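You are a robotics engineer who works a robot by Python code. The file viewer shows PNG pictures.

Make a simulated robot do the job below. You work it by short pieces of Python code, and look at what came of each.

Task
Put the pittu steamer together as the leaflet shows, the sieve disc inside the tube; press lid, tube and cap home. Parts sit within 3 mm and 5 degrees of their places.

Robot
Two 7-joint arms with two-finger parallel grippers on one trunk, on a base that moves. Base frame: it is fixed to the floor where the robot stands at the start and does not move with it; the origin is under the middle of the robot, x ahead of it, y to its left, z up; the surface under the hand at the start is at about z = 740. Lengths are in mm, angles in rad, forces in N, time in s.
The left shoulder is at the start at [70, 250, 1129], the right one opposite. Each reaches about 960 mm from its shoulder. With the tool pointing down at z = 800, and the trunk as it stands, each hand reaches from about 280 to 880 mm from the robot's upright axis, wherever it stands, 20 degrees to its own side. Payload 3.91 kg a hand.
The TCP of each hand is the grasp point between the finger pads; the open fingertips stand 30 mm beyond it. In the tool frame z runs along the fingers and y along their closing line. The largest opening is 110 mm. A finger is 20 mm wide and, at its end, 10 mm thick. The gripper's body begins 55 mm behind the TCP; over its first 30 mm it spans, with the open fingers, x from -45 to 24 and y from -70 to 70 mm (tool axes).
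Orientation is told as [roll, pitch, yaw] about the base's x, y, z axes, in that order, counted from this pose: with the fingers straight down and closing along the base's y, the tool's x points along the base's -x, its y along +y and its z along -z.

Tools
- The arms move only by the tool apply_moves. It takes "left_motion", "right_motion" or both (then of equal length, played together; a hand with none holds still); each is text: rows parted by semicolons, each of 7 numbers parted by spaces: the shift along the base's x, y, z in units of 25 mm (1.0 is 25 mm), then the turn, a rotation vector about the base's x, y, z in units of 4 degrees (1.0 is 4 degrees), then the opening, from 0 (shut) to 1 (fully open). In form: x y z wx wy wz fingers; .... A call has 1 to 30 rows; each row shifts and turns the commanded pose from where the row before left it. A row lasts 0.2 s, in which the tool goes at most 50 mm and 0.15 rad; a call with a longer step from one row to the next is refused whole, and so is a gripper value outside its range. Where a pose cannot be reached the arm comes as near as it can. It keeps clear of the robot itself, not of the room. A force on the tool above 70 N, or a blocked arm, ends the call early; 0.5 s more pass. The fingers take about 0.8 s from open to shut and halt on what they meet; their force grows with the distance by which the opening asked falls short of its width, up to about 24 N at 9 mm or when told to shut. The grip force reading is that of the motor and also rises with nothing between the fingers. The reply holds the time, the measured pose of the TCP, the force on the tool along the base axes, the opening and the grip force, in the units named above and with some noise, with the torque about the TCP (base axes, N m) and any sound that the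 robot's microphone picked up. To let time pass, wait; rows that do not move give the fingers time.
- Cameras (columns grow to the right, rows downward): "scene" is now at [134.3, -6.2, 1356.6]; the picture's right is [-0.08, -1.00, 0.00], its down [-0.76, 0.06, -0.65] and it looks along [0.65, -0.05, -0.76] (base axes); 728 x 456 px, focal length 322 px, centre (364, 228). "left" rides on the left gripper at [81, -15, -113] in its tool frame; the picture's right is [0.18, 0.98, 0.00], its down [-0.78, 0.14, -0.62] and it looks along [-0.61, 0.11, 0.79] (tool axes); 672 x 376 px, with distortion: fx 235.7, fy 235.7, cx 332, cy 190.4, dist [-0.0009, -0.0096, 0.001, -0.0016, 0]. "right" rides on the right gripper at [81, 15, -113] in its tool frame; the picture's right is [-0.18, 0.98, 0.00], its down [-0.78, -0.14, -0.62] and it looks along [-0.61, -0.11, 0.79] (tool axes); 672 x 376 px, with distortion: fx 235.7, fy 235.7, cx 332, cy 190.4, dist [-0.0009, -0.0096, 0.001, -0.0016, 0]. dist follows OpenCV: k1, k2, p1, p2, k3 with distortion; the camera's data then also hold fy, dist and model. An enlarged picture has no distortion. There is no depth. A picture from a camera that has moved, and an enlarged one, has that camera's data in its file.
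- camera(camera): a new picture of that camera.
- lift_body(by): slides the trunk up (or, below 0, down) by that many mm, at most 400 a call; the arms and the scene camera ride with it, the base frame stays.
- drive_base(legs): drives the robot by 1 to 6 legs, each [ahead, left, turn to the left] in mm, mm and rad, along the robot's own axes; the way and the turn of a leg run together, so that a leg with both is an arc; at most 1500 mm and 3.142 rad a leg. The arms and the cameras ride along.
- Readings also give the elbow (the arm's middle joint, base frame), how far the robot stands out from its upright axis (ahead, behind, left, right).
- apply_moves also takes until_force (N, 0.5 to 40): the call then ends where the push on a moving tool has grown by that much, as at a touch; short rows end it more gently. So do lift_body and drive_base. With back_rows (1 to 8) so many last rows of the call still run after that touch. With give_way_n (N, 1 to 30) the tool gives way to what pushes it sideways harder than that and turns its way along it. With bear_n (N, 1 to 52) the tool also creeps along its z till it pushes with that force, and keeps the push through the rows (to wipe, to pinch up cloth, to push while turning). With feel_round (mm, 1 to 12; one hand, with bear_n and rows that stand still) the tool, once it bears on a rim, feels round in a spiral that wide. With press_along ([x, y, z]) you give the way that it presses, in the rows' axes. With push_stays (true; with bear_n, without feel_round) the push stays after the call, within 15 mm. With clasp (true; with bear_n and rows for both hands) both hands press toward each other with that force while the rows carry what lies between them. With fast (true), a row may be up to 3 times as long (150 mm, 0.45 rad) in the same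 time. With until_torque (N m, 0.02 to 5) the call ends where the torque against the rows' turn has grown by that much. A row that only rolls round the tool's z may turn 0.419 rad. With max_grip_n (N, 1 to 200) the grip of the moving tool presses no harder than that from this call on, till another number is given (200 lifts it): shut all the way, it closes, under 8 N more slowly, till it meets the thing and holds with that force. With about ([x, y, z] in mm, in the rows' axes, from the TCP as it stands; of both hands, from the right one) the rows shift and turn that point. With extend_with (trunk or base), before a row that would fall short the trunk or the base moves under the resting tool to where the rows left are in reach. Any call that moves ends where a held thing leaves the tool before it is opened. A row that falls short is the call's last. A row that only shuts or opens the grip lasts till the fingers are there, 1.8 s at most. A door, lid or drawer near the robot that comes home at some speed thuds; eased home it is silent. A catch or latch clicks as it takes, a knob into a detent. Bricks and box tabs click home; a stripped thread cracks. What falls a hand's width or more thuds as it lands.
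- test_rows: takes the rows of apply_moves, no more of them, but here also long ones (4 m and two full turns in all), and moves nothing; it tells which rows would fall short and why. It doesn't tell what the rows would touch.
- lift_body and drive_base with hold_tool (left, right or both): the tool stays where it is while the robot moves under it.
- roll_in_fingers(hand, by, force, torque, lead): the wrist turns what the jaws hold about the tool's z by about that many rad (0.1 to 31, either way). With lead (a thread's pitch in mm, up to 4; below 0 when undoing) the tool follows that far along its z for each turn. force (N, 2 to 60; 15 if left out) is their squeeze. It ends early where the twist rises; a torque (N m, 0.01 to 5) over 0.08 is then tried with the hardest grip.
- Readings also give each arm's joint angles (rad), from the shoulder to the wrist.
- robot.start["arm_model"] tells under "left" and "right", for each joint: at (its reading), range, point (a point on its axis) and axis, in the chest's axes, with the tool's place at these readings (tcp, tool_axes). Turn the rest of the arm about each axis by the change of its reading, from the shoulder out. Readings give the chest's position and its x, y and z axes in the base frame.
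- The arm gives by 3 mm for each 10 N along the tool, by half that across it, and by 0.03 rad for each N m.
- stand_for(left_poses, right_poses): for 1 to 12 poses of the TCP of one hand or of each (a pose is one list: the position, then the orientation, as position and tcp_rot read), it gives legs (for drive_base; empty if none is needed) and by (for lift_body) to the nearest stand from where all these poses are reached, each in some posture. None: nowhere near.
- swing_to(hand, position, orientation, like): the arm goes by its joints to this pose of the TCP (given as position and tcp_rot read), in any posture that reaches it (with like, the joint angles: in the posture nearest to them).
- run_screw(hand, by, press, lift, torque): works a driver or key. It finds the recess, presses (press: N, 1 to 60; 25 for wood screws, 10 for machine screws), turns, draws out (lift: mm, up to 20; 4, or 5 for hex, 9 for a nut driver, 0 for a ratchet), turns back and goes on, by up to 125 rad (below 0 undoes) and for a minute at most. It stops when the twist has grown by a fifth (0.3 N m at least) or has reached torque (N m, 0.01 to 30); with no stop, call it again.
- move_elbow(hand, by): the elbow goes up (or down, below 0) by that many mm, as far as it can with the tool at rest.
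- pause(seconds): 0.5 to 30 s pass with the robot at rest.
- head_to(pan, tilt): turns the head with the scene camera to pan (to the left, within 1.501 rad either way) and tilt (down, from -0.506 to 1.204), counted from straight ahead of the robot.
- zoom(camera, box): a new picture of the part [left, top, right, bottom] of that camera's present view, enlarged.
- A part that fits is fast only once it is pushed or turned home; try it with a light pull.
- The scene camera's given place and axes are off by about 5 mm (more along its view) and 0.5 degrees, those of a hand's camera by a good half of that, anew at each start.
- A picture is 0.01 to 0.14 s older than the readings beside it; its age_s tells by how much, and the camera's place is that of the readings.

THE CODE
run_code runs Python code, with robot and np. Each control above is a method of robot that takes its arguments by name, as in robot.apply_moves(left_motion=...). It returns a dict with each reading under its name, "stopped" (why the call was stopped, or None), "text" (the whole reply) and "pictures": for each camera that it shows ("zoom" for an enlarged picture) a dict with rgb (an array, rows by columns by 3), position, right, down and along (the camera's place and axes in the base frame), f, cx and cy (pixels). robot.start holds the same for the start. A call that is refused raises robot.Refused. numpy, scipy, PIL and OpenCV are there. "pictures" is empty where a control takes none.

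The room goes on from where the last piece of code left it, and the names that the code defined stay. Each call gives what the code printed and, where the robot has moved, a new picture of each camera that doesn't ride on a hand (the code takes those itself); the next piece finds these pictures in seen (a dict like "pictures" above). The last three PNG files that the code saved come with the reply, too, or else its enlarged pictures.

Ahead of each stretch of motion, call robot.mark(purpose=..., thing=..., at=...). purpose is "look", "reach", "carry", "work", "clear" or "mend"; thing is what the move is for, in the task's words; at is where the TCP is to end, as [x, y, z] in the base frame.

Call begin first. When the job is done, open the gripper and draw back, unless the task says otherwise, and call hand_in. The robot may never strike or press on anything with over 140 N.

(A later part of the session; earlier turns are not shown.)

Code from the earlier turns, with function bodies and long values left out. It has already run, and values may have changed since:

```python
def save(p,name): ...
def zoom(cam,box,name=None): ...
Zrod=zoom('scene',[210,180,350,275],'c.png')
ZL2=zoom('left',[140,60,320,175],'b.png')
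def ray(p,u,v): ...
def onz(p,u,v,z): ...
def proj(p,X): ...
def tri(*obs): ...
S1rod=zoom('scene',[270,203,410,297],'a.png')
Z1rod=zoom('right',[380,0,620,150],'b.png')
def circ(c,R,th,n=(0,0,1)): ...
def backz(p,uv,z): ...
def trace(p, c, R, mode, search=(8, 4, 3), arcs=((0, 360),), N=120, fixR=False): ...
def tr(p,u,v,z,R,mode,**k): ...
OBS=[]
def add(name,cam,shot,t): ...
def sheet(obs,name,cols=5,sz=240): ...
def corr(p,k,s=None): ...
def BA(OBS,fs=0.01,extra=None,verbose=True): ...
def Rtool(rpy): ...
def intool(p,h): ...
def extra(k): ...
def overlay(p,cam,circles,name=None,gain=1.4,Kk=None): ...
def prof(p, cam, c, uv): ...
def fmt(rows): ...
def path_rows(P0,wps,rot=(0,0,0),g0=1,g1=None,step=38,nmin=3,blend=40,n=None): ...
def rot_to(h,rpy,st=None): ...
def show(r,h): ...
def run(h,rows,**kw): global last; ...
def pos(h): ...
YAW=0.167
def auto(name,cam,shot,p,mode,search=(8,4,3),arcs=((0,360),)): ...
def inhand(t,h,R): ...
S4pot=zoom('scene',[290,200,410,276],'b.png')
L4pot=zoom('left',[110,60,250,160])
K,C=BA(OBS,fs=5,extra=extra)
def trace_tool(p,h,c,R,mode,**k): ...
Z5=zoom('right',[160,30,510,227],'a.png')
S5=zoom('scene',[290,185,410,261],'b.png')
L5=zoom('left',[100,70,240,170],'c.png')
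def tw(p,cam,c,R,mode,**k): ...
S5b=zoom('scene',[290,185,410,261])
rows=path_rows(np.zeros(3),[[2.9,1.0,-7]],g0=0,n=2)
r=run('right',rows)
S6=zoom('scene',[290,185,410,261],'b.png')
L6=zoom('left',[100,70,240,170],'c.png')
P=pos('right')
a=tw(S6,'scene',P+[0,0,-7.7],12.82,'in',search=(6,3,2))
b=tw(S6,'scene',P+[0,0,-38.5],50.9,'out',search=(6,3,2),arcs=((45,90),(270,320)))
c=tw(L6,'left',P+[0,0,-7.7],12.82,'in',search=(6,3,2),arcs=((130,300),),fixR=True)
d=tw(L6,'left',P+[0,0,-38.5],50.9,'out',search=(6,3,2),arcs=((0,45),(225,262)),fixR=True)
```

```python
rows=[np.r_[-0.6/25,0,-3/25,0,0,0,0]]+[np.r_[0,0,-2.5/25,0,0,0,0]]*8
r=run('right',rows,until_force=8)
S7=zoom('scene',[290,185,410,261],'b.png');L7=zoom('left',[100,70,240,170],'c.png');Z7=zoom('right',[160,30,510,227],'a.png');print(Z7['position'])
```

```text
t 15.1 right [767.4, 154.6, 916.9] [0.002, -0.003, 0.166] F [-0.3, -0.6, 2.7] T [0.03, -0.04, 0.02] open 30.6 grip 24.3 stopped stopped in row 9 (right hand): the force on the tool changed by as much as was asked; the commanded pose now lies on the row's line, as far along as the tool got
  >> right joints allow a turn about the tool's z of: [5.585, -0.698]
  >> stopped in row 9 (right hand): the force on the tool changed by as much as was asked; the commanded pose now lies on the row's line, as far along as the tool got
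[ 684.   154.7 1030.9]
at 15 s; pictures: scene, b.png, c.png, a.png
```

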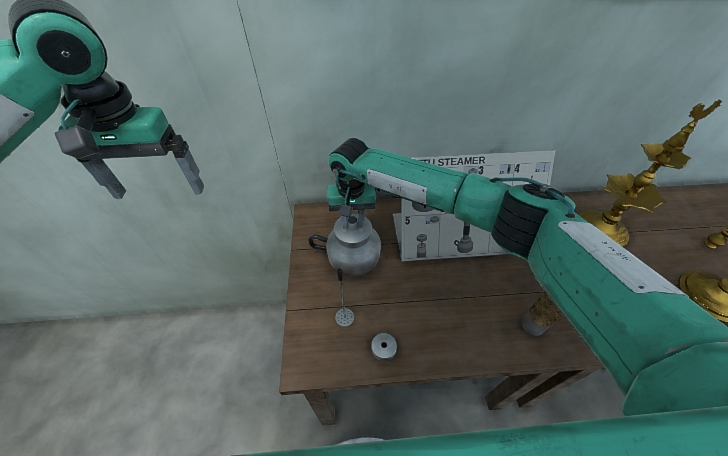

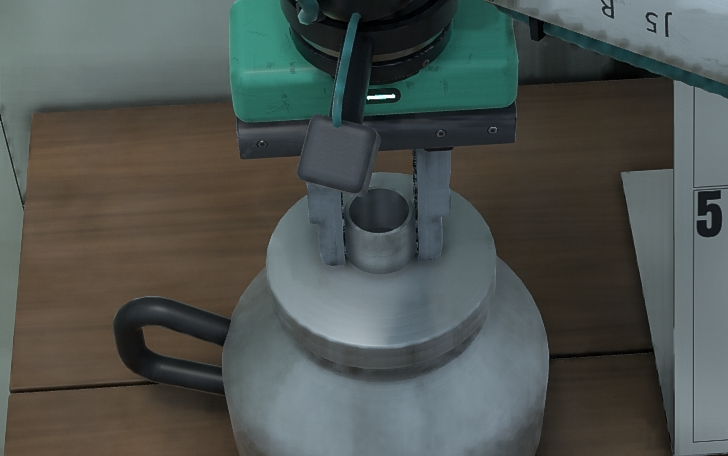

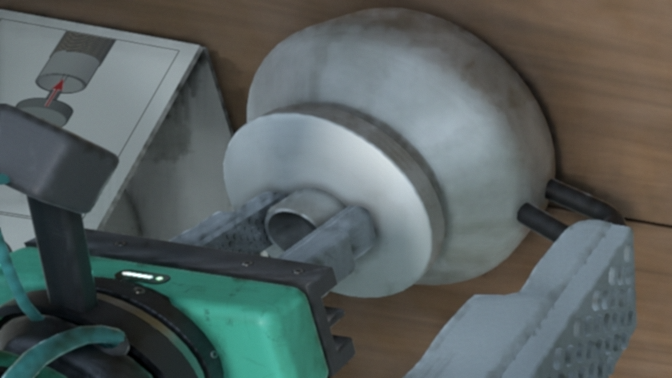

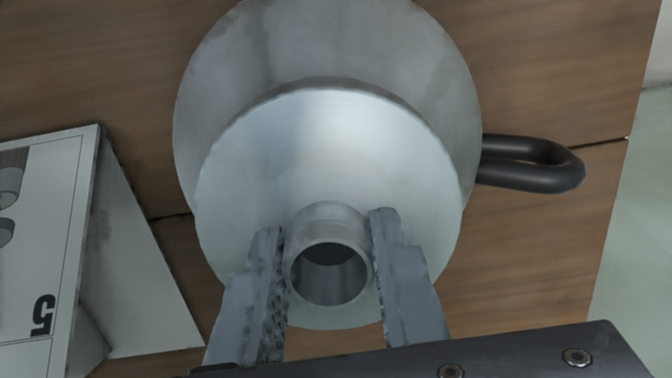

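```python
robot.mark(purpose='work',thing='lid',at=[767,154.4,913])
r=run('right',[np.zeros(7)]*8,bear_n=40)
S8=zoom('scene',[290,185,410,261],'b.png');L8=zoom('left',[100,70,240,170],'c.png');Z8=zoom('right',[160,30,510,227],'a.png');print(Z8['position'])
t=trace_tool(Z8,'right',[0,0,7.5],12.8,'in',search=(5,3,2));print(t['c'],t['R'],t['rms'],t['n'],inhand(t,'right',12.82))
```

```text
t 16.8 right [767.6, 153.7, 915.1] [0.0, -0.003, 0.167] F [-4.7, -6.0, 39.0] T [-0.21, 0.18, -0.04] open 30.7 grip 24.0 stopped None
  >> left_mean force: [0.22, -0.03, 0.19]
  >> right_mean force: [-4.32, -4.21, 29.95]
  >> right joints allow a turn about the tool's z of: [5.585, -0.698]
  >> heard: snap
[ 685.9  155.9 1028.6]
[-0.75 -0.06  7.5 ] 12.805436725296412 0.07525253248824293 119 [-0.854 -0.076  7.656]
at 17 s; pictures: scene, b.png, c.png, a.png
```

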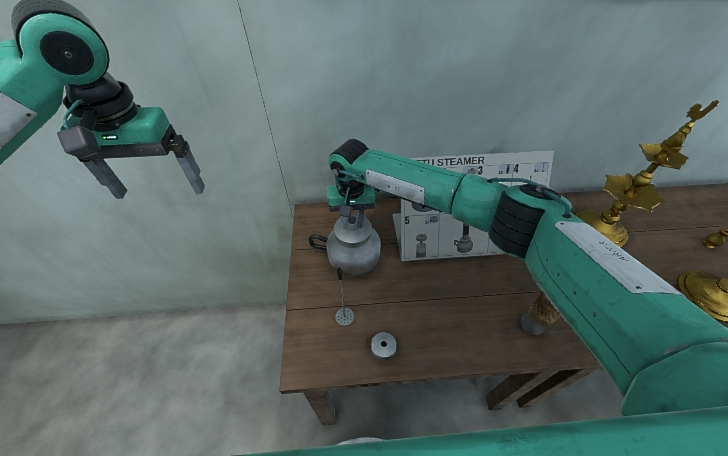

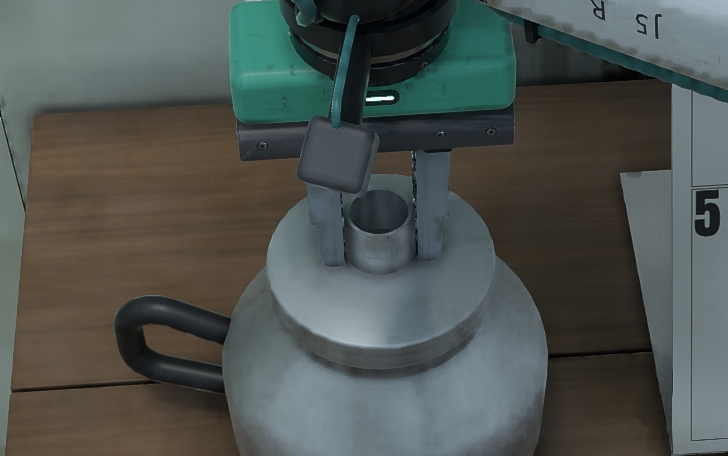

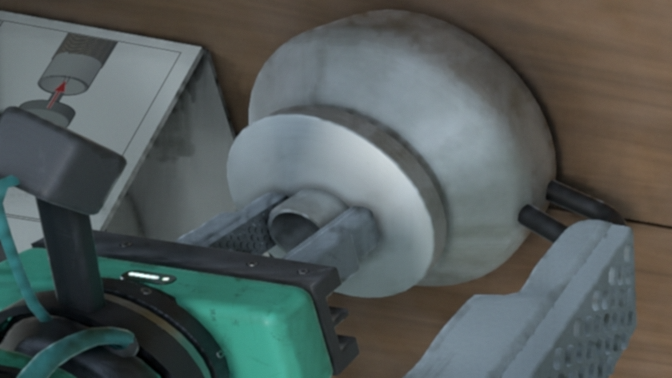

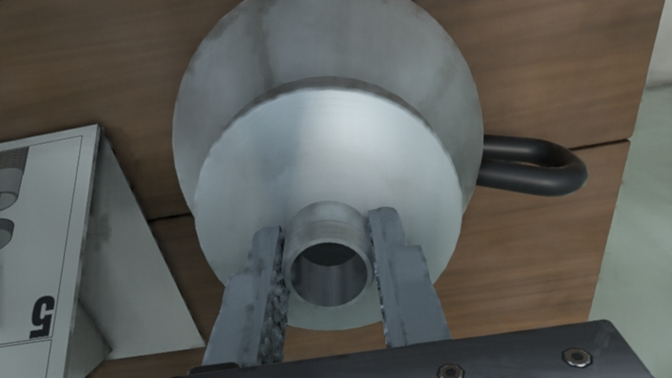

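```python
r=run('right',[np.r_[0,0,2.0/25,0,0,0,0]]+[np.zeros(7)]*3)
S9=zoom('scene',[290,185,410,261],'b.png');L9=zoom('left',[100,70,240,170],'c.png');Z9=zoom('right',[160,30,510,227],'a.png');print(Z9['position'])
```

```text
t 17.7 right [767.8, 153.8, 915.1] [0.0, -0.001, 0.167] F [-7.0, -4.6, 31.6] T [-0.19, 0.17, -0.03] open 30.7 grip 24.1 stopped None
  >> left_mean force: [0.22, 0.23, -0.19]
  >> right_mean force: [-6.47, -4.74, 31.93]
  >> right joints allow a turn about the tool's z of: [5.585, -0.698]
[ 685.8  155.1 1028. ]
at 18 s; pictures: scene, b.png, c.png, a.png
```

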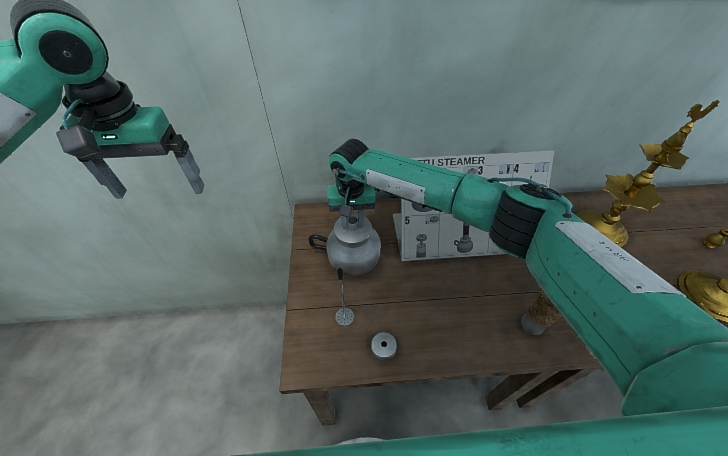

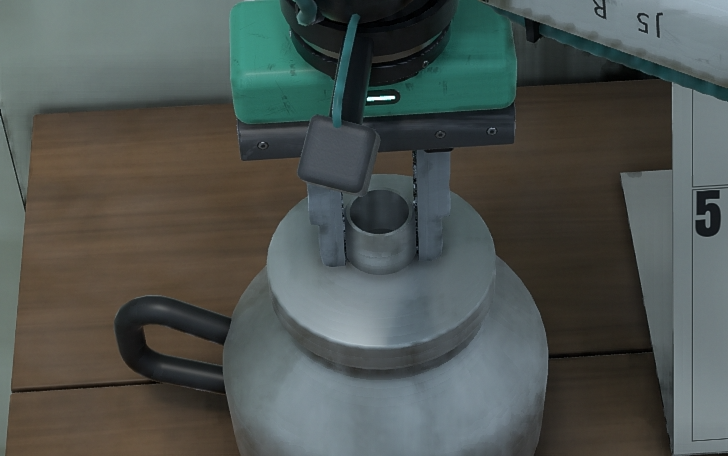

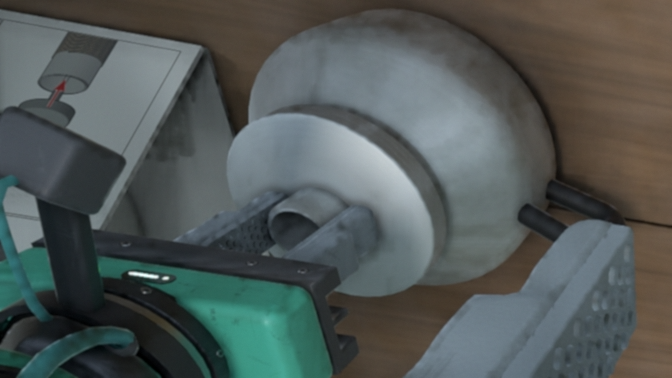

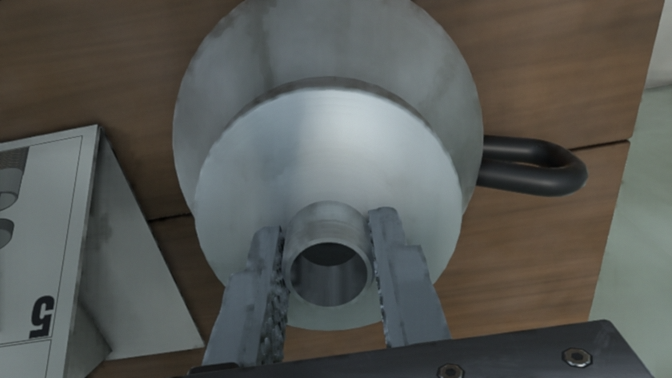

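```python
r=run('right',[np.r_[-0.3/25,-0.1/25,6.5/25,0,0,0,0],np.r_[-0.3/25,-0.1/25,4.5/25,0,0,0,0]]+[np.zeros(7)]*3)
S9=zoom('scene',[290,185,410,261],'b.png');L9=zoom('left',[100,70,240,170],'c.png');Z9=zoom('right',[160,30,510,227],'a.png');print(Z9['position'])
```

```text
t 18.8 right [767.7, 153.7, 915.2] [0.0, -0.001, 0.167] F [-1.2, 0.2, 13.8] T [-0.11, 0.06, 0.0] open 30.7 grip 24.2 stopped None
  >> left_mean force: [-0.25, -0.08, 0.15]
  >> right_mean force: [-1.93, -0.63, 13.57]
  >> right joints allow a turn about the tool's z of: [5.585, -0.698]
[ 685.7  155.  1028. ]
at 19 s; pictures: scene, b.png, c.png, a.png
```

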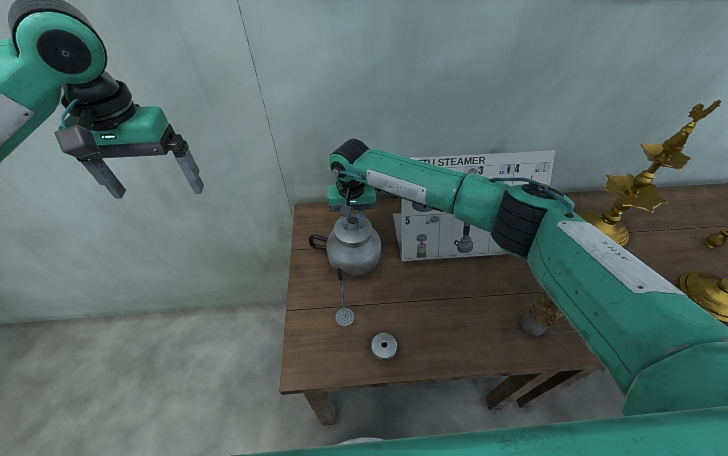

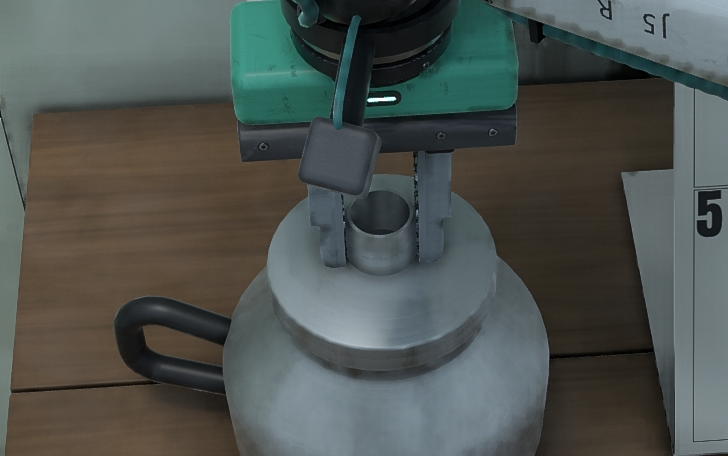

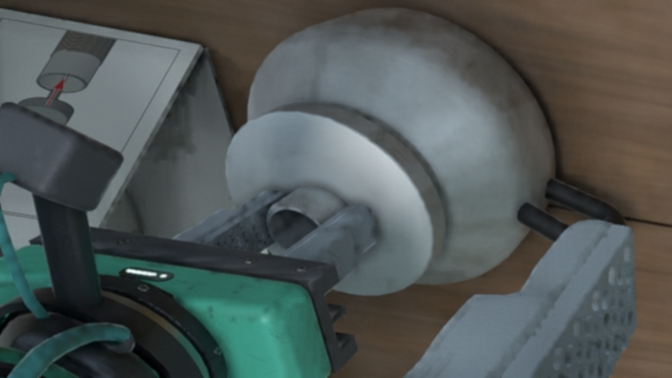

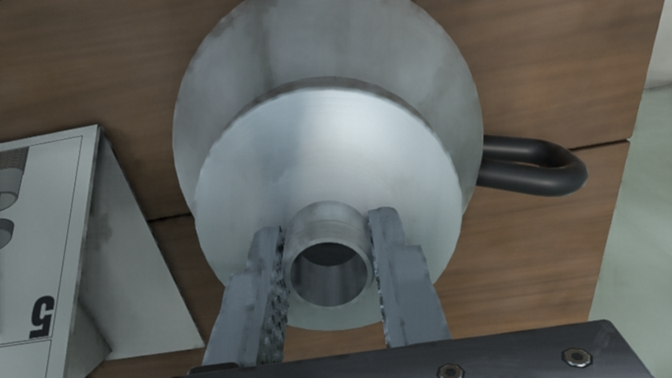

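```python
r=run('right',[np.r_[-0.3/25,0,6.5/25,0,0,0,0],np.r_[-0.2/25,0,4.5/25,0,0,0,0]]+[np.zeros(7)]*3)
S10=zoom('scene',[290,185,410,261],'b.png');L10=zoom('left',[100,70,240,170],'c.png');Z10=zoom('right',[160,30,510,227],'a.png');print(Z10['position'])
```

```text
t 19.9 right [765.6, 152.6, 918.0] [-0.002, 0.001, 0.166] F [-0.4, 0.5, -5.2] T [-0.07, -0.01, 0.01] open 30.6 grip 24.1 stopped None
  >> left_mean force: [-0.16, -0.35, -0.1]
  >> right_mean force: [0.5, 0.09, -4.7]
  >> right joints allow a turn about the tool's z of: [5.585, -0.698]
[ 684.6  154.2 1030.5]
at 20 s; pictures: scene, b.png, c.png, a.png
```

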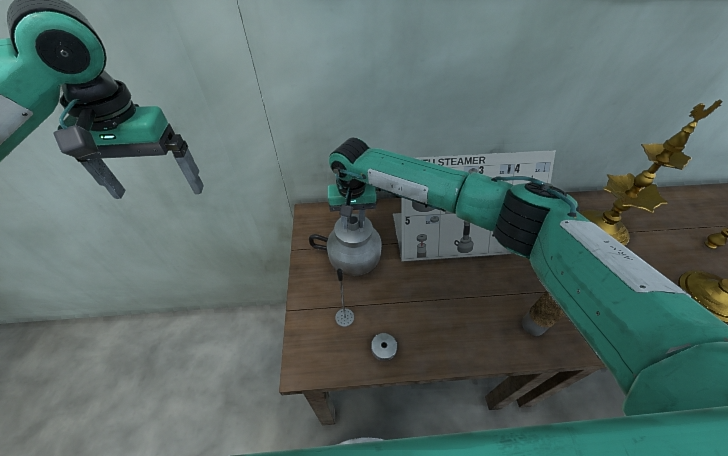

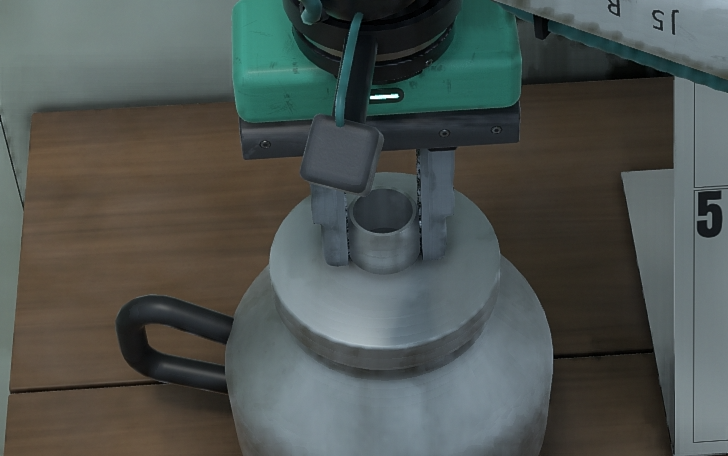

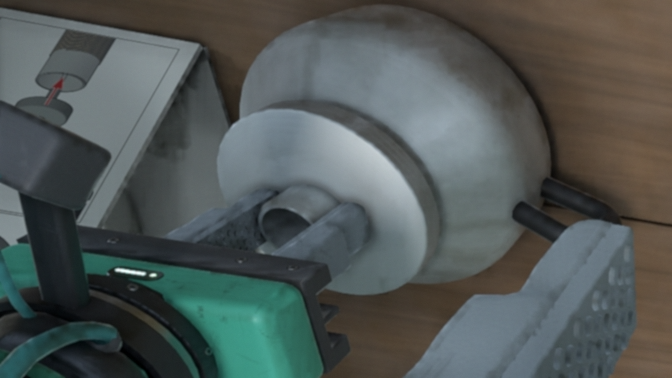

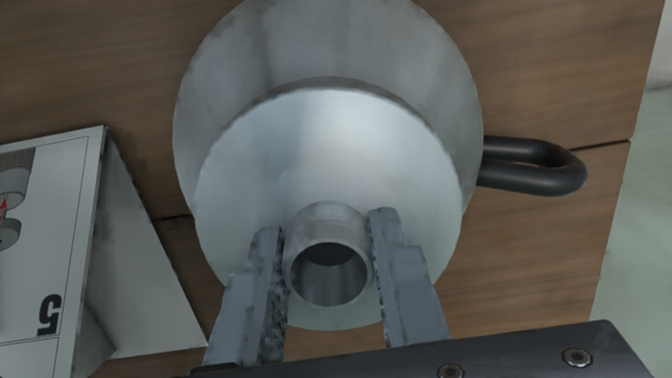

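```python
robot.mark(purpose='clear',thing='lid',at=[766,153,990])
r=run('right',[np.r_[0,0,-3/25,0,0,0,0],np.r_[0,0,-2.3/25,0,0,0,0],np.r_[0,0,0,0,0,0,0.5]])
P=pos('right')
robot.mark(purpose='reach',thing='tube',at=[594.4,-327.3,934])
rows=path_rows(P,[[P[0],P[1],1010],[594.4,-327.3,1020],[594.4,-327.3,990]],g0=0.5,g1=0.78,blend=60,step=42)
print(robot.test_rows(right_motion=fmt(rows))['text'])
r=run('right',rows);st11=r;print(r['right_elbow'])
Z11=zoom('right',[200,70,470,222],'a.png');print(Z11['position'])
S11=zoom('scene',[290,195,410,271],'b.png');L11=zoom('left',[100,70,240,170],'c.png')
```

```text
t 21.0 right [766.8, 152.3, 915.9] [-0.002, 0.001, 0.166] F [0.5, 0.5, 0.2] T [0.02, 0.0, -0.02] open 54.6 grip 0.2 stopped None
  >> right joints allow a turn about the tool's z of: [5.585, -0.698]
every row is in reach
t 25.4 right [594.9, -325.7, 987.6] [-0.002, -0.001, 0.166] F [0.2, 0.2, -0.5] T [0.01, 0.0, -0.02] open 84.9 grip 0.0 stopped None
  >> right joints allow a turn about the tool's z of: [5.411, -0.349]
[318.8, -554.7, 1275.8]
[ 511.9 -323.7 1101.8]
at 25 s; pictures: scene, a.png, b.png, c.png
```

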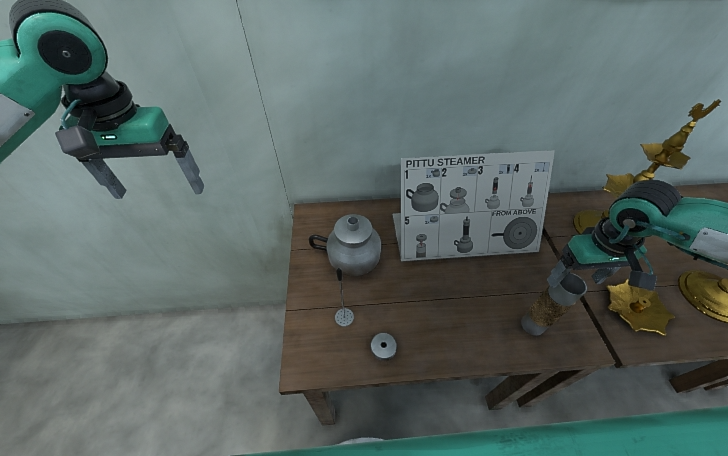

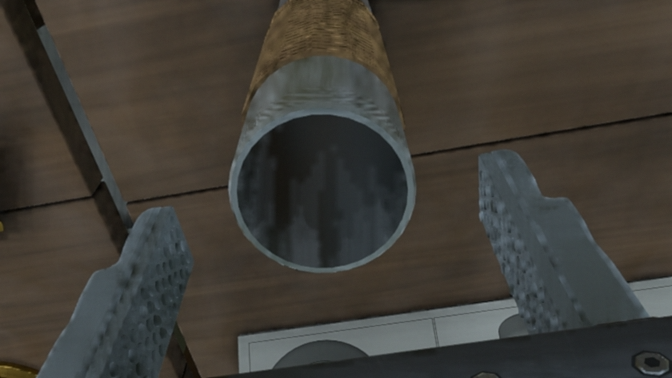

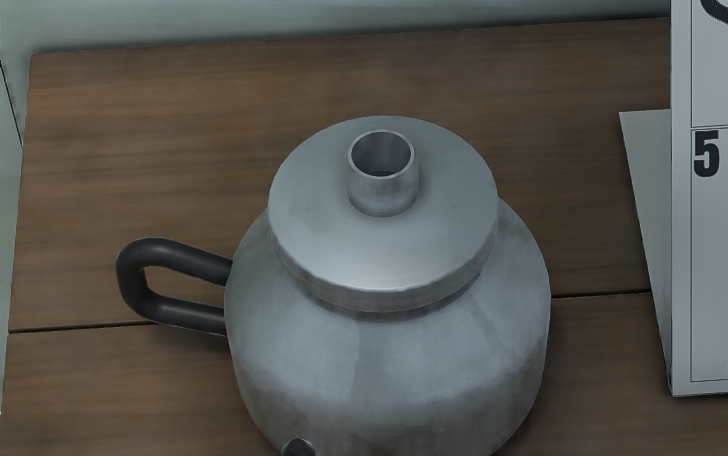

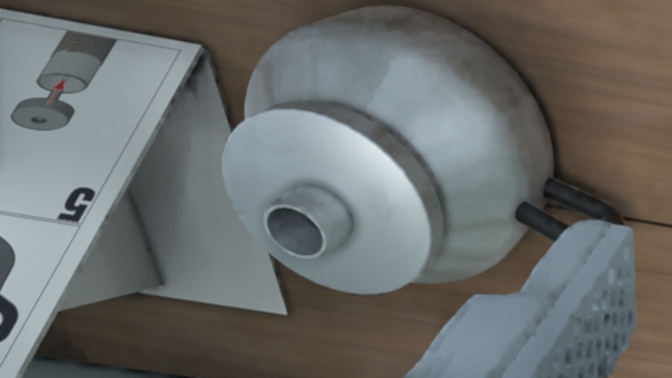

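```python
S11disc=zoom('scene',[305,293,425,369]);L11disc=zoom('left',[110,0,240,60])
C['noz2']=np.array([766.5,152.7,907.5,12.82])
new=[auto('tube','right',11,Z11,'in',search=(6,3,2)),auto('noz2','scene',11,S11,'in',search=(5,3,2)),auto('noz2','left',11,L11,'in',search=(5,3,2)),auto('disc','left',11,L11disc,'out'),auto('disc','scene',11,S11disc,'out'),auto('hole','scene',11,S11disc,'in',search=(3,2,2))]
sheet(new,'a.png',cols=3)
K,C=BA(OBS,fs=5,extra=extra)
print(inhand(new[0],'right',C['tube'][3]))
Zleaf=zoom('scene',[395,145,560,265],'b.png')
Z11b=zoom('right',[230,20,430,132],'c.png')
```

```text
tube right 11 [ 593.964 -326.896  947.616] 25.13 0.08 120
noz2 scene 11 [772.672 149.199 907.5  ] 12.94 0.1 120
noz2 left 11 [768.948 149.976 907.5  ] 12.91 0.11 120
disc left 11 [574.735 157.882 741.624] 24.69 0.08 118
disc scene 11 [581.202 155.237 741.624] 24.52 0.08 117
hole scene 11 [510.006  49.639 759.871] 7.8 0.09 120
cost 105.27206428254834
scene [-1.966 -1.873 -0.488 -7.023 -2.2    2.823 -2.206] [1.012 0.987 1.788 1.387 1.352 0.91  2.514]
left [-0.668 -0.594  5.829  2.948 -1.714  1.143  1.359] [0.317 0.292 0.646 1.499 1.457 0.74  2.506]
right [-0.475  1.24  -1.214 -2.155  1.916  1.208 -2.889] [0.273 0.278 0.634 1.387 1.183 0.931 2.21 ]
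disc [575.238 159.07  741.494  24.541] [0.458 0.29  0.67  0.031]
hole [504.114  53.385 759.879   7.753] [0.392 0.272 0.606 0.03 ]
noz [573.059 -67.033 785.075  12.825] [0.419 0.267 0.647 0.034]
noz2 [767.153 152.233 907.14   12.827] [0.607 0.364 0.76  0.059]
pot [766.433 154.28  873.682  46.978] [0.545 0.337 0.658 0.084]
tube [ 594.682 -326.946  948.406   25.312] [0.442 0.347 0.562 0.055]
[-0.611 -1.516 39.282]
at 25 s; pictures: a.png, b.png, c.png
```

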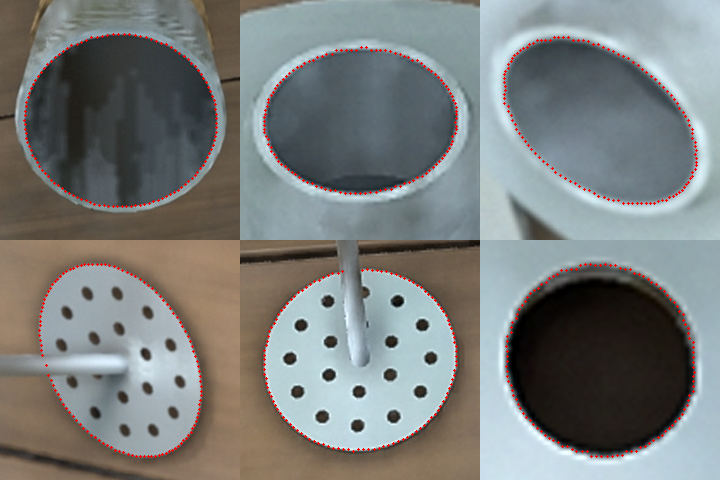

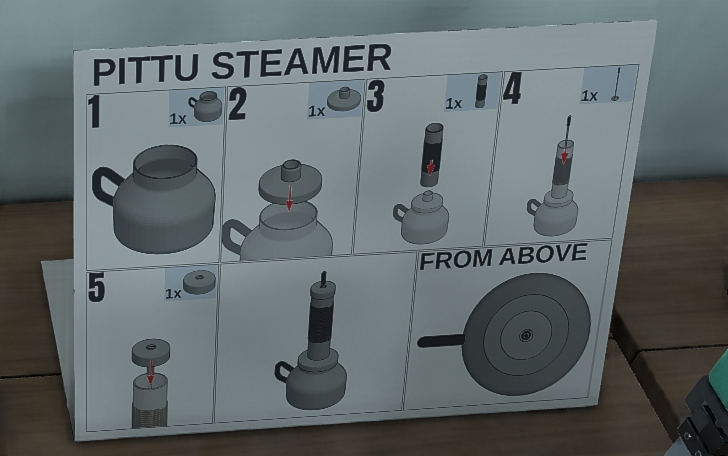

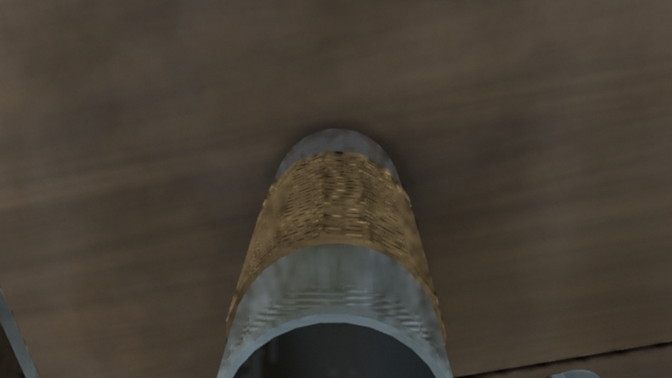

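```python
d=Rtool([0,0,YAW])@np.array([-0.6,-1.5,39.3+12]);print(d)
rows=path_rows(np.zeros(3),[d],rot=[0.002,0.001,0],g0=0.78,g1=0.62,n=4)+[np.zeros(7)]
r=run('right',rows);st12=r
Z12=zoom('right',[140,40,520,254],'a.png');print(Z12['position'])
Z12b=zoom('right',[275,55,387,118],'c.png')
S12=zoom('scene',[500,245,660,345],'b.png')
P=pos('right')
rows=path_rows(P,[[P[0],P[1],1090],[767.1,152.2,1150],[767.1,152.2,1116]],g0=0,blend=70,step=40)
print(robot.test_rows(right_motion=fmt(rows))['text'])
t=trace_tool(Z12,'right',[0,0,-12],25.3,'in',search=(5,3,2));print(t['c'],t['R'],t['rms'],t['n'],inhand(t,'right',25.3))
```

```text
[  0.841  -1.379 -51.3  ]
t 27.5 right [594.0, -326.5, 936.7] [-0.001, 0.006, 0.167] F [-0.1, -0.9, 2.1] T [-0.04, -0.02, -0.02] open 55.7 grip 23.6 stopped None
  >> right joints allow a turn about the tool's z of: [5.585, -0.349]
[ 513.4 -324.5 1050.7]
every row is in reach
[ -0.539   0.068 -12.   ] 25.23894874228512 0.08503783863274611 89 [ -0.72    0.034 -11.764]
at 28 s; pictures: scene, a.png, c.png, b.png
```

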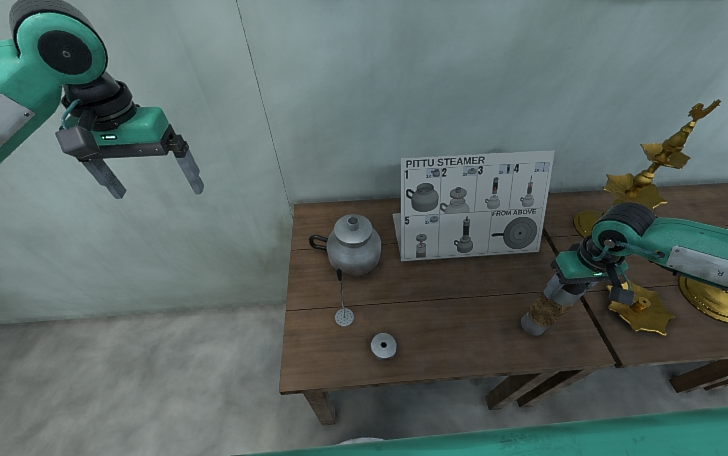

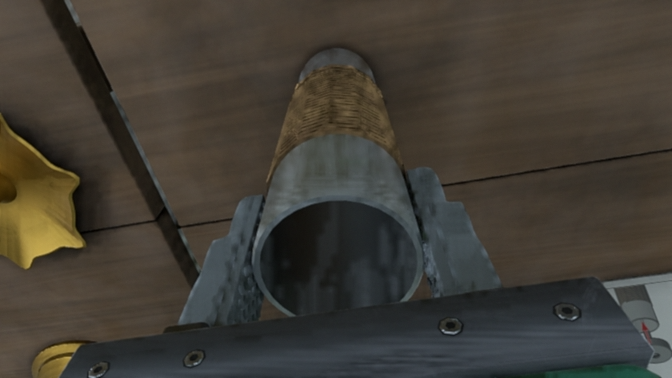

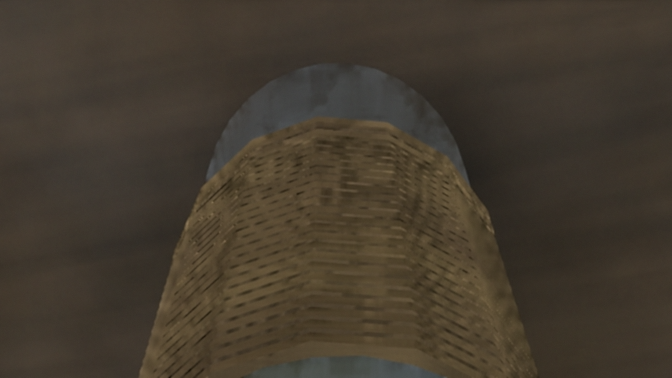

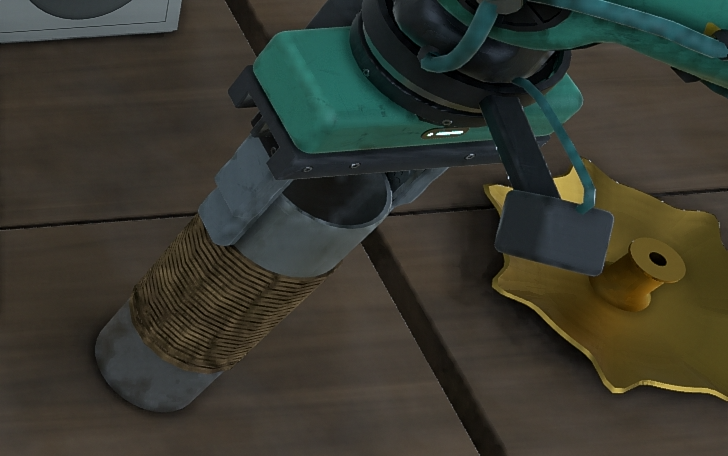

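```python
robot.mark(purpose='carry',thing='tube',at=[767.1,152.2,1081])
rows=path_rows(np.array([594.4,-326.8,936.8]),[[594.4,-326.8,1090],[767.6,152.6,1150],[767.6,152.6,1117]],g0=0,blend=70,step=40)
r=run('right',rows);st13=r;print(r['right_elbow'],r['right_joint angles'])
Z13=zoom('right',[140,40,520,254]);print(Z13['position'])
Z13b=zoom('right',[255,45,407,131],'a.png')
S13=zoom('scene',[290,175,410,251],'b.png')
L13=zoom('left',[90,75,230,175],'c.png')
t=trace_tool(Z13,'right',[0,0,-12],25.3,'in',search=(5,3,2));print(t['c'],t['R'],t['rms'],t['n'],inhand(t,'right',25.3))
```

```text
t 32.5 right [765.3, 154.1, 1117.9] [0.0, 0.002, 0.166] F [-0.4, 0.1, -1.4] T [-0.02, -0.02, 0.0] open 55.7 grip 23.3 stopped None
  >> right joints allow a turn about the tool's z of: [5.236, -0.698]
[590.2, -172.9, 1256.3] [1.429, 0.202, -1.325, 1.213, -1.782, 1.719, -2.164]
[ 684.3  155.3 1230.1]
[ -0.626   0.032 -12.   ] 25.285962267437153 0.08976839163960698 90 [ -0.679   0.016 -11.91 ]
at 33 s; pictures: scene, a.png, b.png, c.png
```

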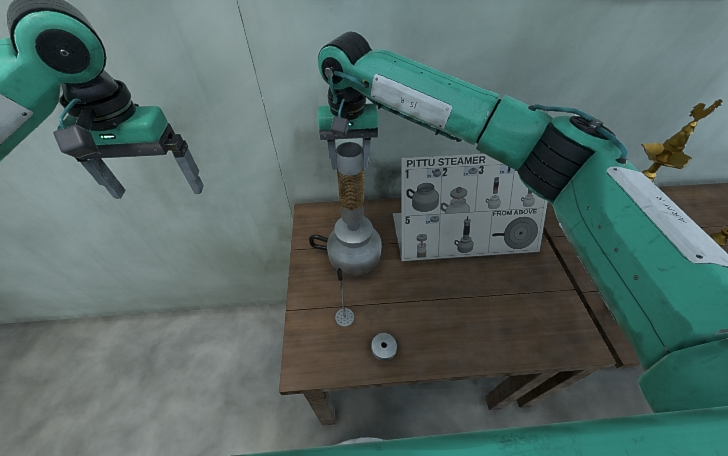

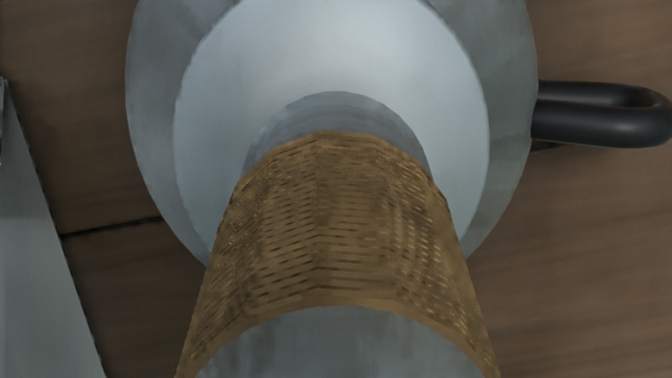

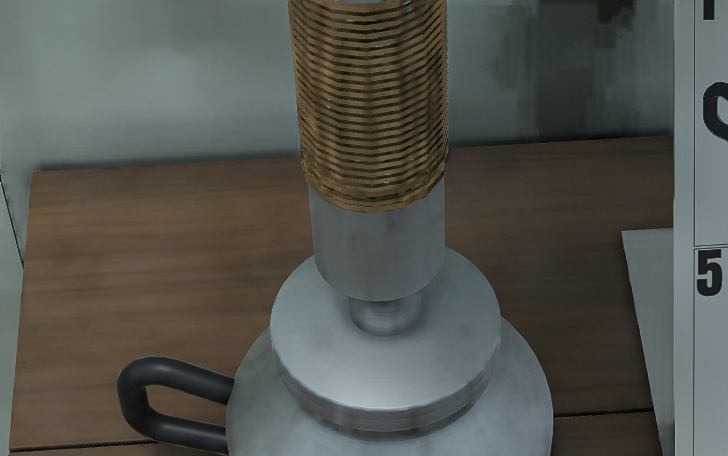

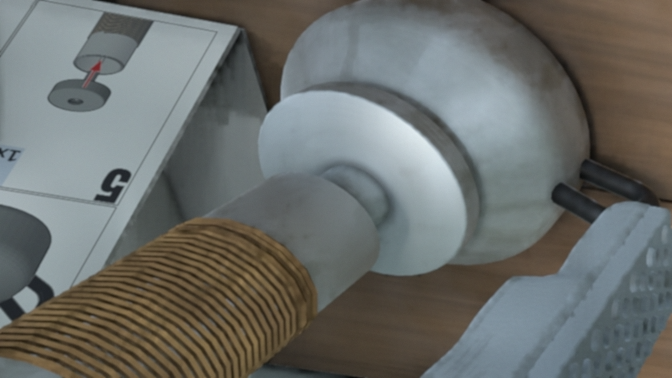

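```python
zb=1117-197.0
A=[]
print('tube bottom')
A.append(tw(Z13b,'right',[765.5,153.7,zb],27.3,'in',search=(8,4,2),arcs=((125,255),)))
tw(Z13b,'right',[765.5,153.7,zb],27.3,'in',search=(8,4,2),arcs=((125,255),),fixR=True)
A.append(tw(S13,'scene',[765.5,153.7,zb],27.3,'any',search=(6,3,2),arcs=((102,280),)))
tw(S13,'scene',[765.5,153.7,zb],27.3,'any',search=(6,3,2),arcs=((102,280),),fixR=True)
A.append(tw(L13,'left',[765.5,153.7,zb],27.3,'any',search=(6,3,2),arcs=((55,225),)))
tw(L13,'left',[765.5,153.7,zb],27.3,'any',search=(6,3,2),arcs=((55,225),),fixR=True)
print('lid edge');cl=[767.1,152.2,907.1-30.8]
A.append(tw(Z13b,'right',cl,50.9,'out',search=(6,3,2),arcs=((65,115),(260,320))))
A.append(tw(S13,'scene',cl,50.9,'out',search=(6,3,2),arcs=((55,95),(275,325)),fixR=True))
tw(S11,'scene',cl,50.9,'out',search=(6,3,2),arcs=((55,95),(275,325)),fixR=True)
A.append(tw(L13,'left',cl,50.9,'out',search=(6,3,2),arcs=((0,45),(228,275)),fixR=True))
tw(L11,'left',cl,50.9,'out',search=(6,3,2),arcs=((0,45),(228,275)),fixR=True)
sheet(A,'a.png',cols=3,sz=300)
for p,m in ((Z12b,'out'),(Z13b,'in')):
    t=trace_tool(p,'right',[-1,0,197],27.3,m,search=(10,4,2),arcs=((-60,60),),fixR=True);print(t['c'],t['R'],t['rms'],t['n'])
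```

```text
tube bottom
right [767.718 153.856 920.   ] 27.85 0.05 39
right [767.098 153.793 920.   ] 27.3 0.12 39
scene [767.687 153.833 920.   ] 27.86 0.14 58
scene [766.984 153.836 920.   ] 27.3 0.19 53
left [767.534 155.863 920.   ] 27.61 0.21 48
left [767.351 156.155 920.   ] 27.3 0.24 48
lid edge
right [766.861 152.38  876.3  ] 50.86 0.15 33
scene [767.259 152.347 876.3  ] 50.9 0.17 30
scene [767.396 152.338 876.3  ] 50.9 0.14 30
left [766.846 153.998 876.3  ] 50.9 0.19 31
left [767.468 152.419 876.3  ] 50.9 0.24 31
[ -0.388  -0.706 197.   ] 27.3 0.10878074203536722 38
[ -0.461  -0.59  197.   ] 27.3 0.12532483000183825 35
at 33 s; pictures: a.png
```

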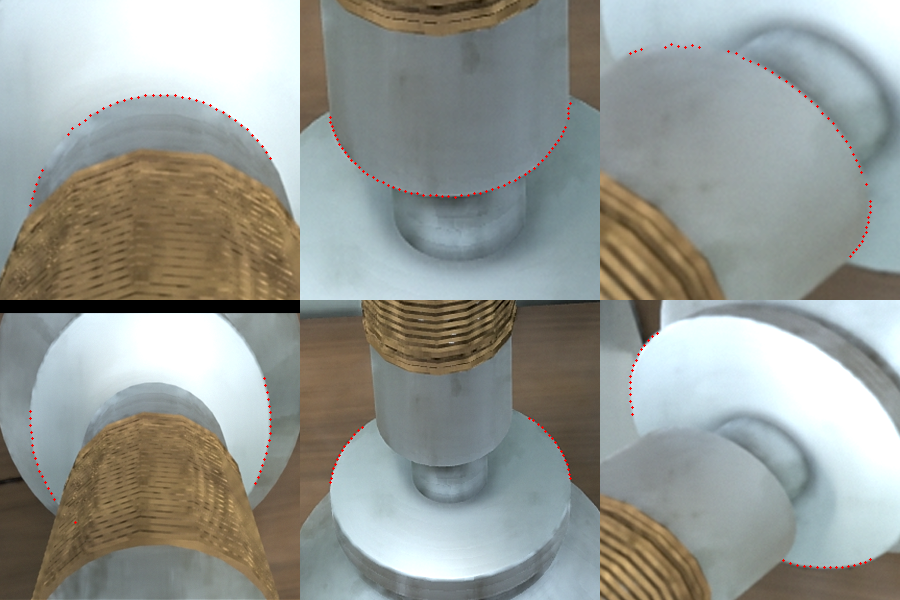

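```python
rows=[np.r_[-0.4/25,-0.9/25,-4/25,0,0,0,0],np.r_[-0.3/25,-0.6/25,-4/25,0,0,0,0]]+[np.r_[0,0,-3/25,0,0,0,0]]*12
r=run('right',rows,until_force=8)
Z14b=zoom('right',[255,45,407,131],'a.png');print(Z14b['position'])
S14=zoom('scene',[290,175,410,251],'b.png')
L14=zoom('left',[90,75,230,175],'c.png')
```

```text
t 35.9 right [766.3, 150.2, 1082.1] [0.002, 0.003, 0.166] F [-0.5, 0.4, -1.6] T [0.04, 0.07, 0.0] open 55.7 grip 23.6 stopped stopped in row 14 (right hand): the force on the tool changed by as much as was asked; the commanded pose now lies on the row's line, as far along as the tool got
  >> right joints allow a turn about the tool's z of: [5.411, -0.698]
  >> heard: snap
  >> stopped in row 14 (right hand): the force on the tool changed by as much as was asked; the commanded pose now lies on the row's line, as far along as the tool got
[ 684.9  152.7 1195.3]
at 36 s; pictures: scene, a.png, b.png, c.png
```

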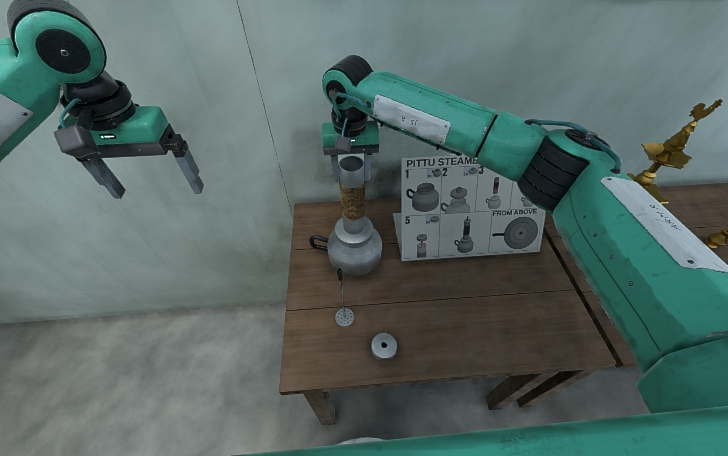

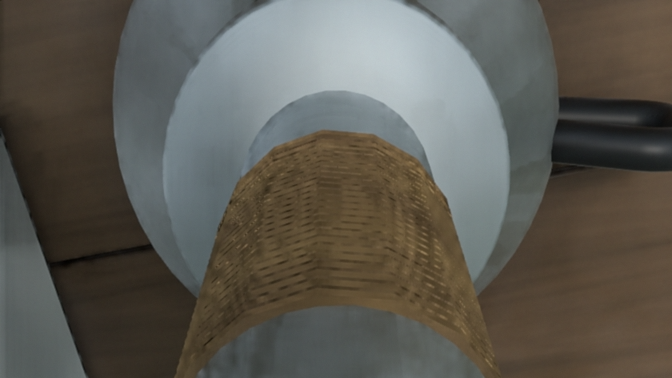

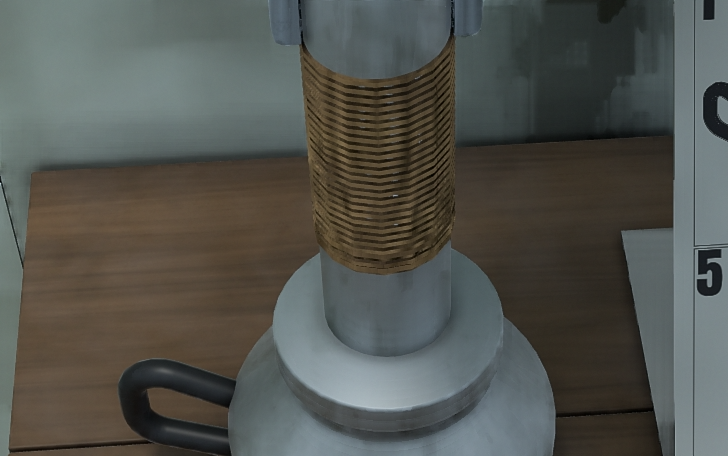

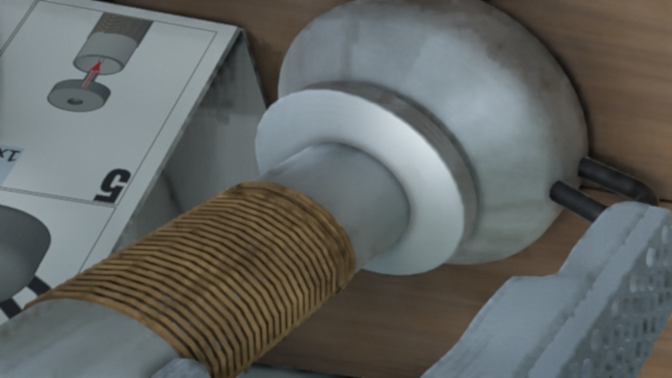

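```python
robot.mark(purpose='work',thing='tube',at=[766.5,151,1081])
r=run('right',[np.r_[0,0,-4/25,0,0,0,0]]*4+[np.zeros(7)]*2)
Z15=zoom('right',[140,40,520,254]);print(Z15['position'])
t=trace_tool(Z15,'right',[0,0,-12],25.3,'in',search=(5,3,2));print(inhand(t,'right',25.3))
r=run('right',[np.r_[0,0,v/25,0,0,0,0] for v in (7,7,3,2)]+[np.zeros(7)]*3)
Z15b=zoom('right',[255,45,407,131],'a.png');print(Z15b['position'])
S15=zoom('scene',[290,175,410,251],'b.png')
L15=zoom('left',[90,75,230,175],'c.png')
```

```text
t 37.1 right [766.3, 149.8, 1077.6] [0.0, -0.007, 0.163] F [0.1, 0.7, 22.7] T [-0.11, -0.02, -0.17] open 55.7 grip 23.9 stopped None
  >> left_mean force: [0.08, 0.46, 0.33]
  >> right_mean force: [-0.53, 0.26, 22.93]
  >> right joints allow a turn about the tool's z of: [5.411, -0.698]
[ 684.   153.5 1190.3]
[ 105.531   19.022 -115.22 ]
t 38.6 right [767.1, 149.6, 1082.9] [-0.002, 0.002, 0.165] F [-0.5, -0.2, -8.2] T [-0.02, -0.03, 0.03] open 55.7 grip 24.5 stopped None
  >> left_mean force: [-0.07, 0.03, -0.4]
  >> right_mean force: [0.01, -0.21, -6.56]
  >> right joints allow a turn about the tool's z of: [5.411, -0.698]
[ 685.5  150.  1194.7]
at 39 s; pictures: scene, a.png, b.png, c.png
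```

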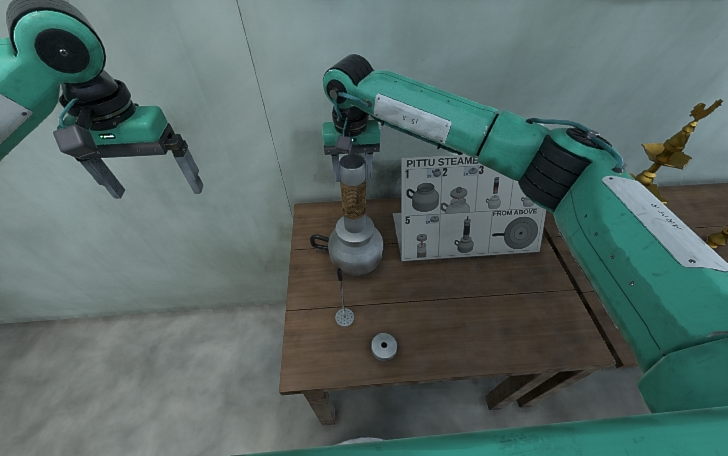

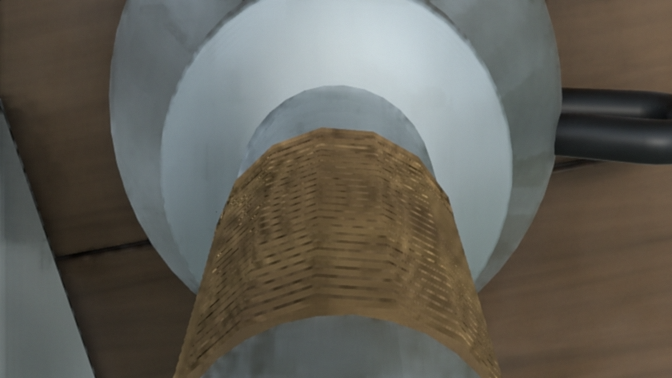

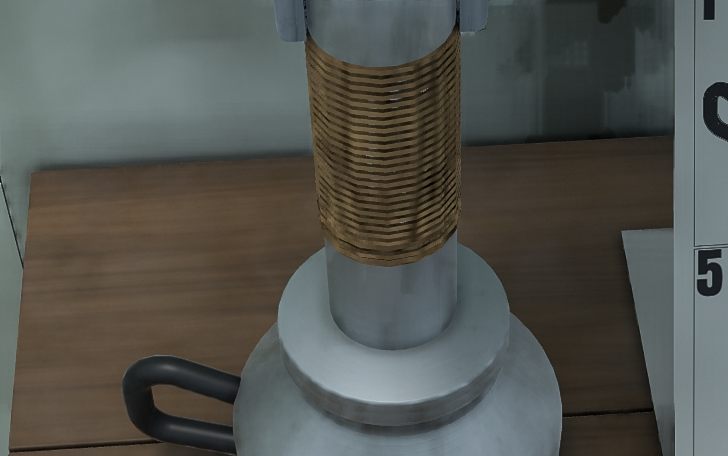

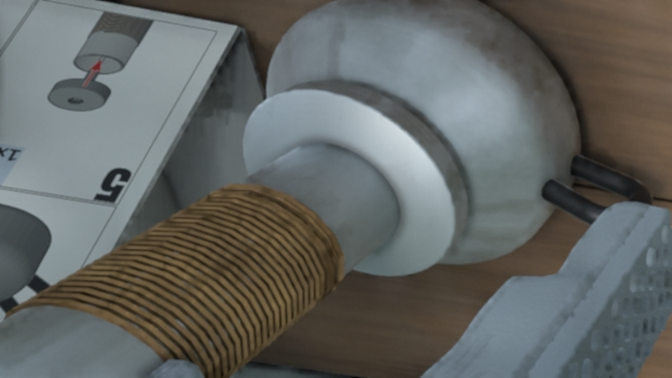

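```python
robot.mark(purpose='clear',thing='tube',at=[700,139,1095])
r=run('right',[np.r_[0,0,-4/25,0,0,0,0],np.r_[0,0,-3/25,0,0,0,0],np.r_[0,0,-1.8/25,0,0,0,0],np.r_[0,0,0,0,0,0,0.8]])
P=pos('right')
top=tri((corr(Zrod,K['scene']),233,21),(corr(ZL2,K['left']),166,322),(corr(S1rod,K['scene']),329,33),(corr(Z1rod,K['right']),558,349));print('rod top',top)
robot.mark(purpose='reach',thing='sieve disc',at=[575.2,159.1,966])
rows=path_rows(P,[P+[-70,-11.8,12],[575.2,159.1,1045],[575.2,159.1,1012]],g0=0.8,blend=30,step=32)
n=len(rows)
for i,rw in enumerate(rows): rw[6]=0.8 if i<4 else 0.8-0.4*(i-3)/(n-4)
print(np.array(rows));print(robot.test_rows(right_motion=fmt(rows))['text'])
r=run('right',rows);st16=r;print(r['right_elbow'])
Z16=zoom('right',[200,50,470,202],'a.png');print(Z16['position'])
S16=zoom('scene',[280,130,440,330],'b.png');L16=robot.camera(camera='left')['pictures']['left'];save(L16,'c.png')
```

```text
t 39.7 right [766.9, 149.4, 1077.1] [0.004, -0.002, 0.164] F [0.2, -0.3, 0.8] T [0.0, 0.01, -0.03] open 87.7 grip 0.0 stopped None
  >> right joints allow a turn about the tool's z of: [5.411, -0.698]
rod top (array([574.932, 158.259, 970.856]), [1.0, 0.4, 1.1, 1.8])
[[-0.373 -0.063  0.064  0.     0.     0.     0.8  ]
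 [-0.747 -0.126  0.128  0.     0.     0.     0.8  ]
 [-1.129 -0.163  0.151  0.     0.     0.     0.8  ]
 [-1.142  0.007 -0.112  0.     0.     0.     0.8  ]
 [-1.081  0.168 -0.357  0.     0.     0.     0.733]
 [-1.068  0.189 -0.387  0.     0.     0.     0.667]
 [-1.068  0.189 -0.387  0.     0.     0.     0.6  ]
 [-0.951  0.168 -0.57   0.     0.     0.     0.533]
 [-0.108  0.019 -0.75   0.     0.     0.     0.467]
 [ 0.     0.    -0.384  0.     0.     0.     0.4  ]]
every row is in reach
t 42.3 right [574.5, 160.0, 1008.9] [0.0, 0.0, 0.164] F [0.7, 0.1, -0.8] T [0.01, -0.02, -0.01] open 44.1 grip 0.0 stopped None
  >> right joints allow a turn about the tool's z of: [4.887, -1.222]
[572.4, -212.2, 1173.0]
[ 491.4  161.6 1123.5]
at 42 s; pictures: scene, a.png, b.png, c.png
```

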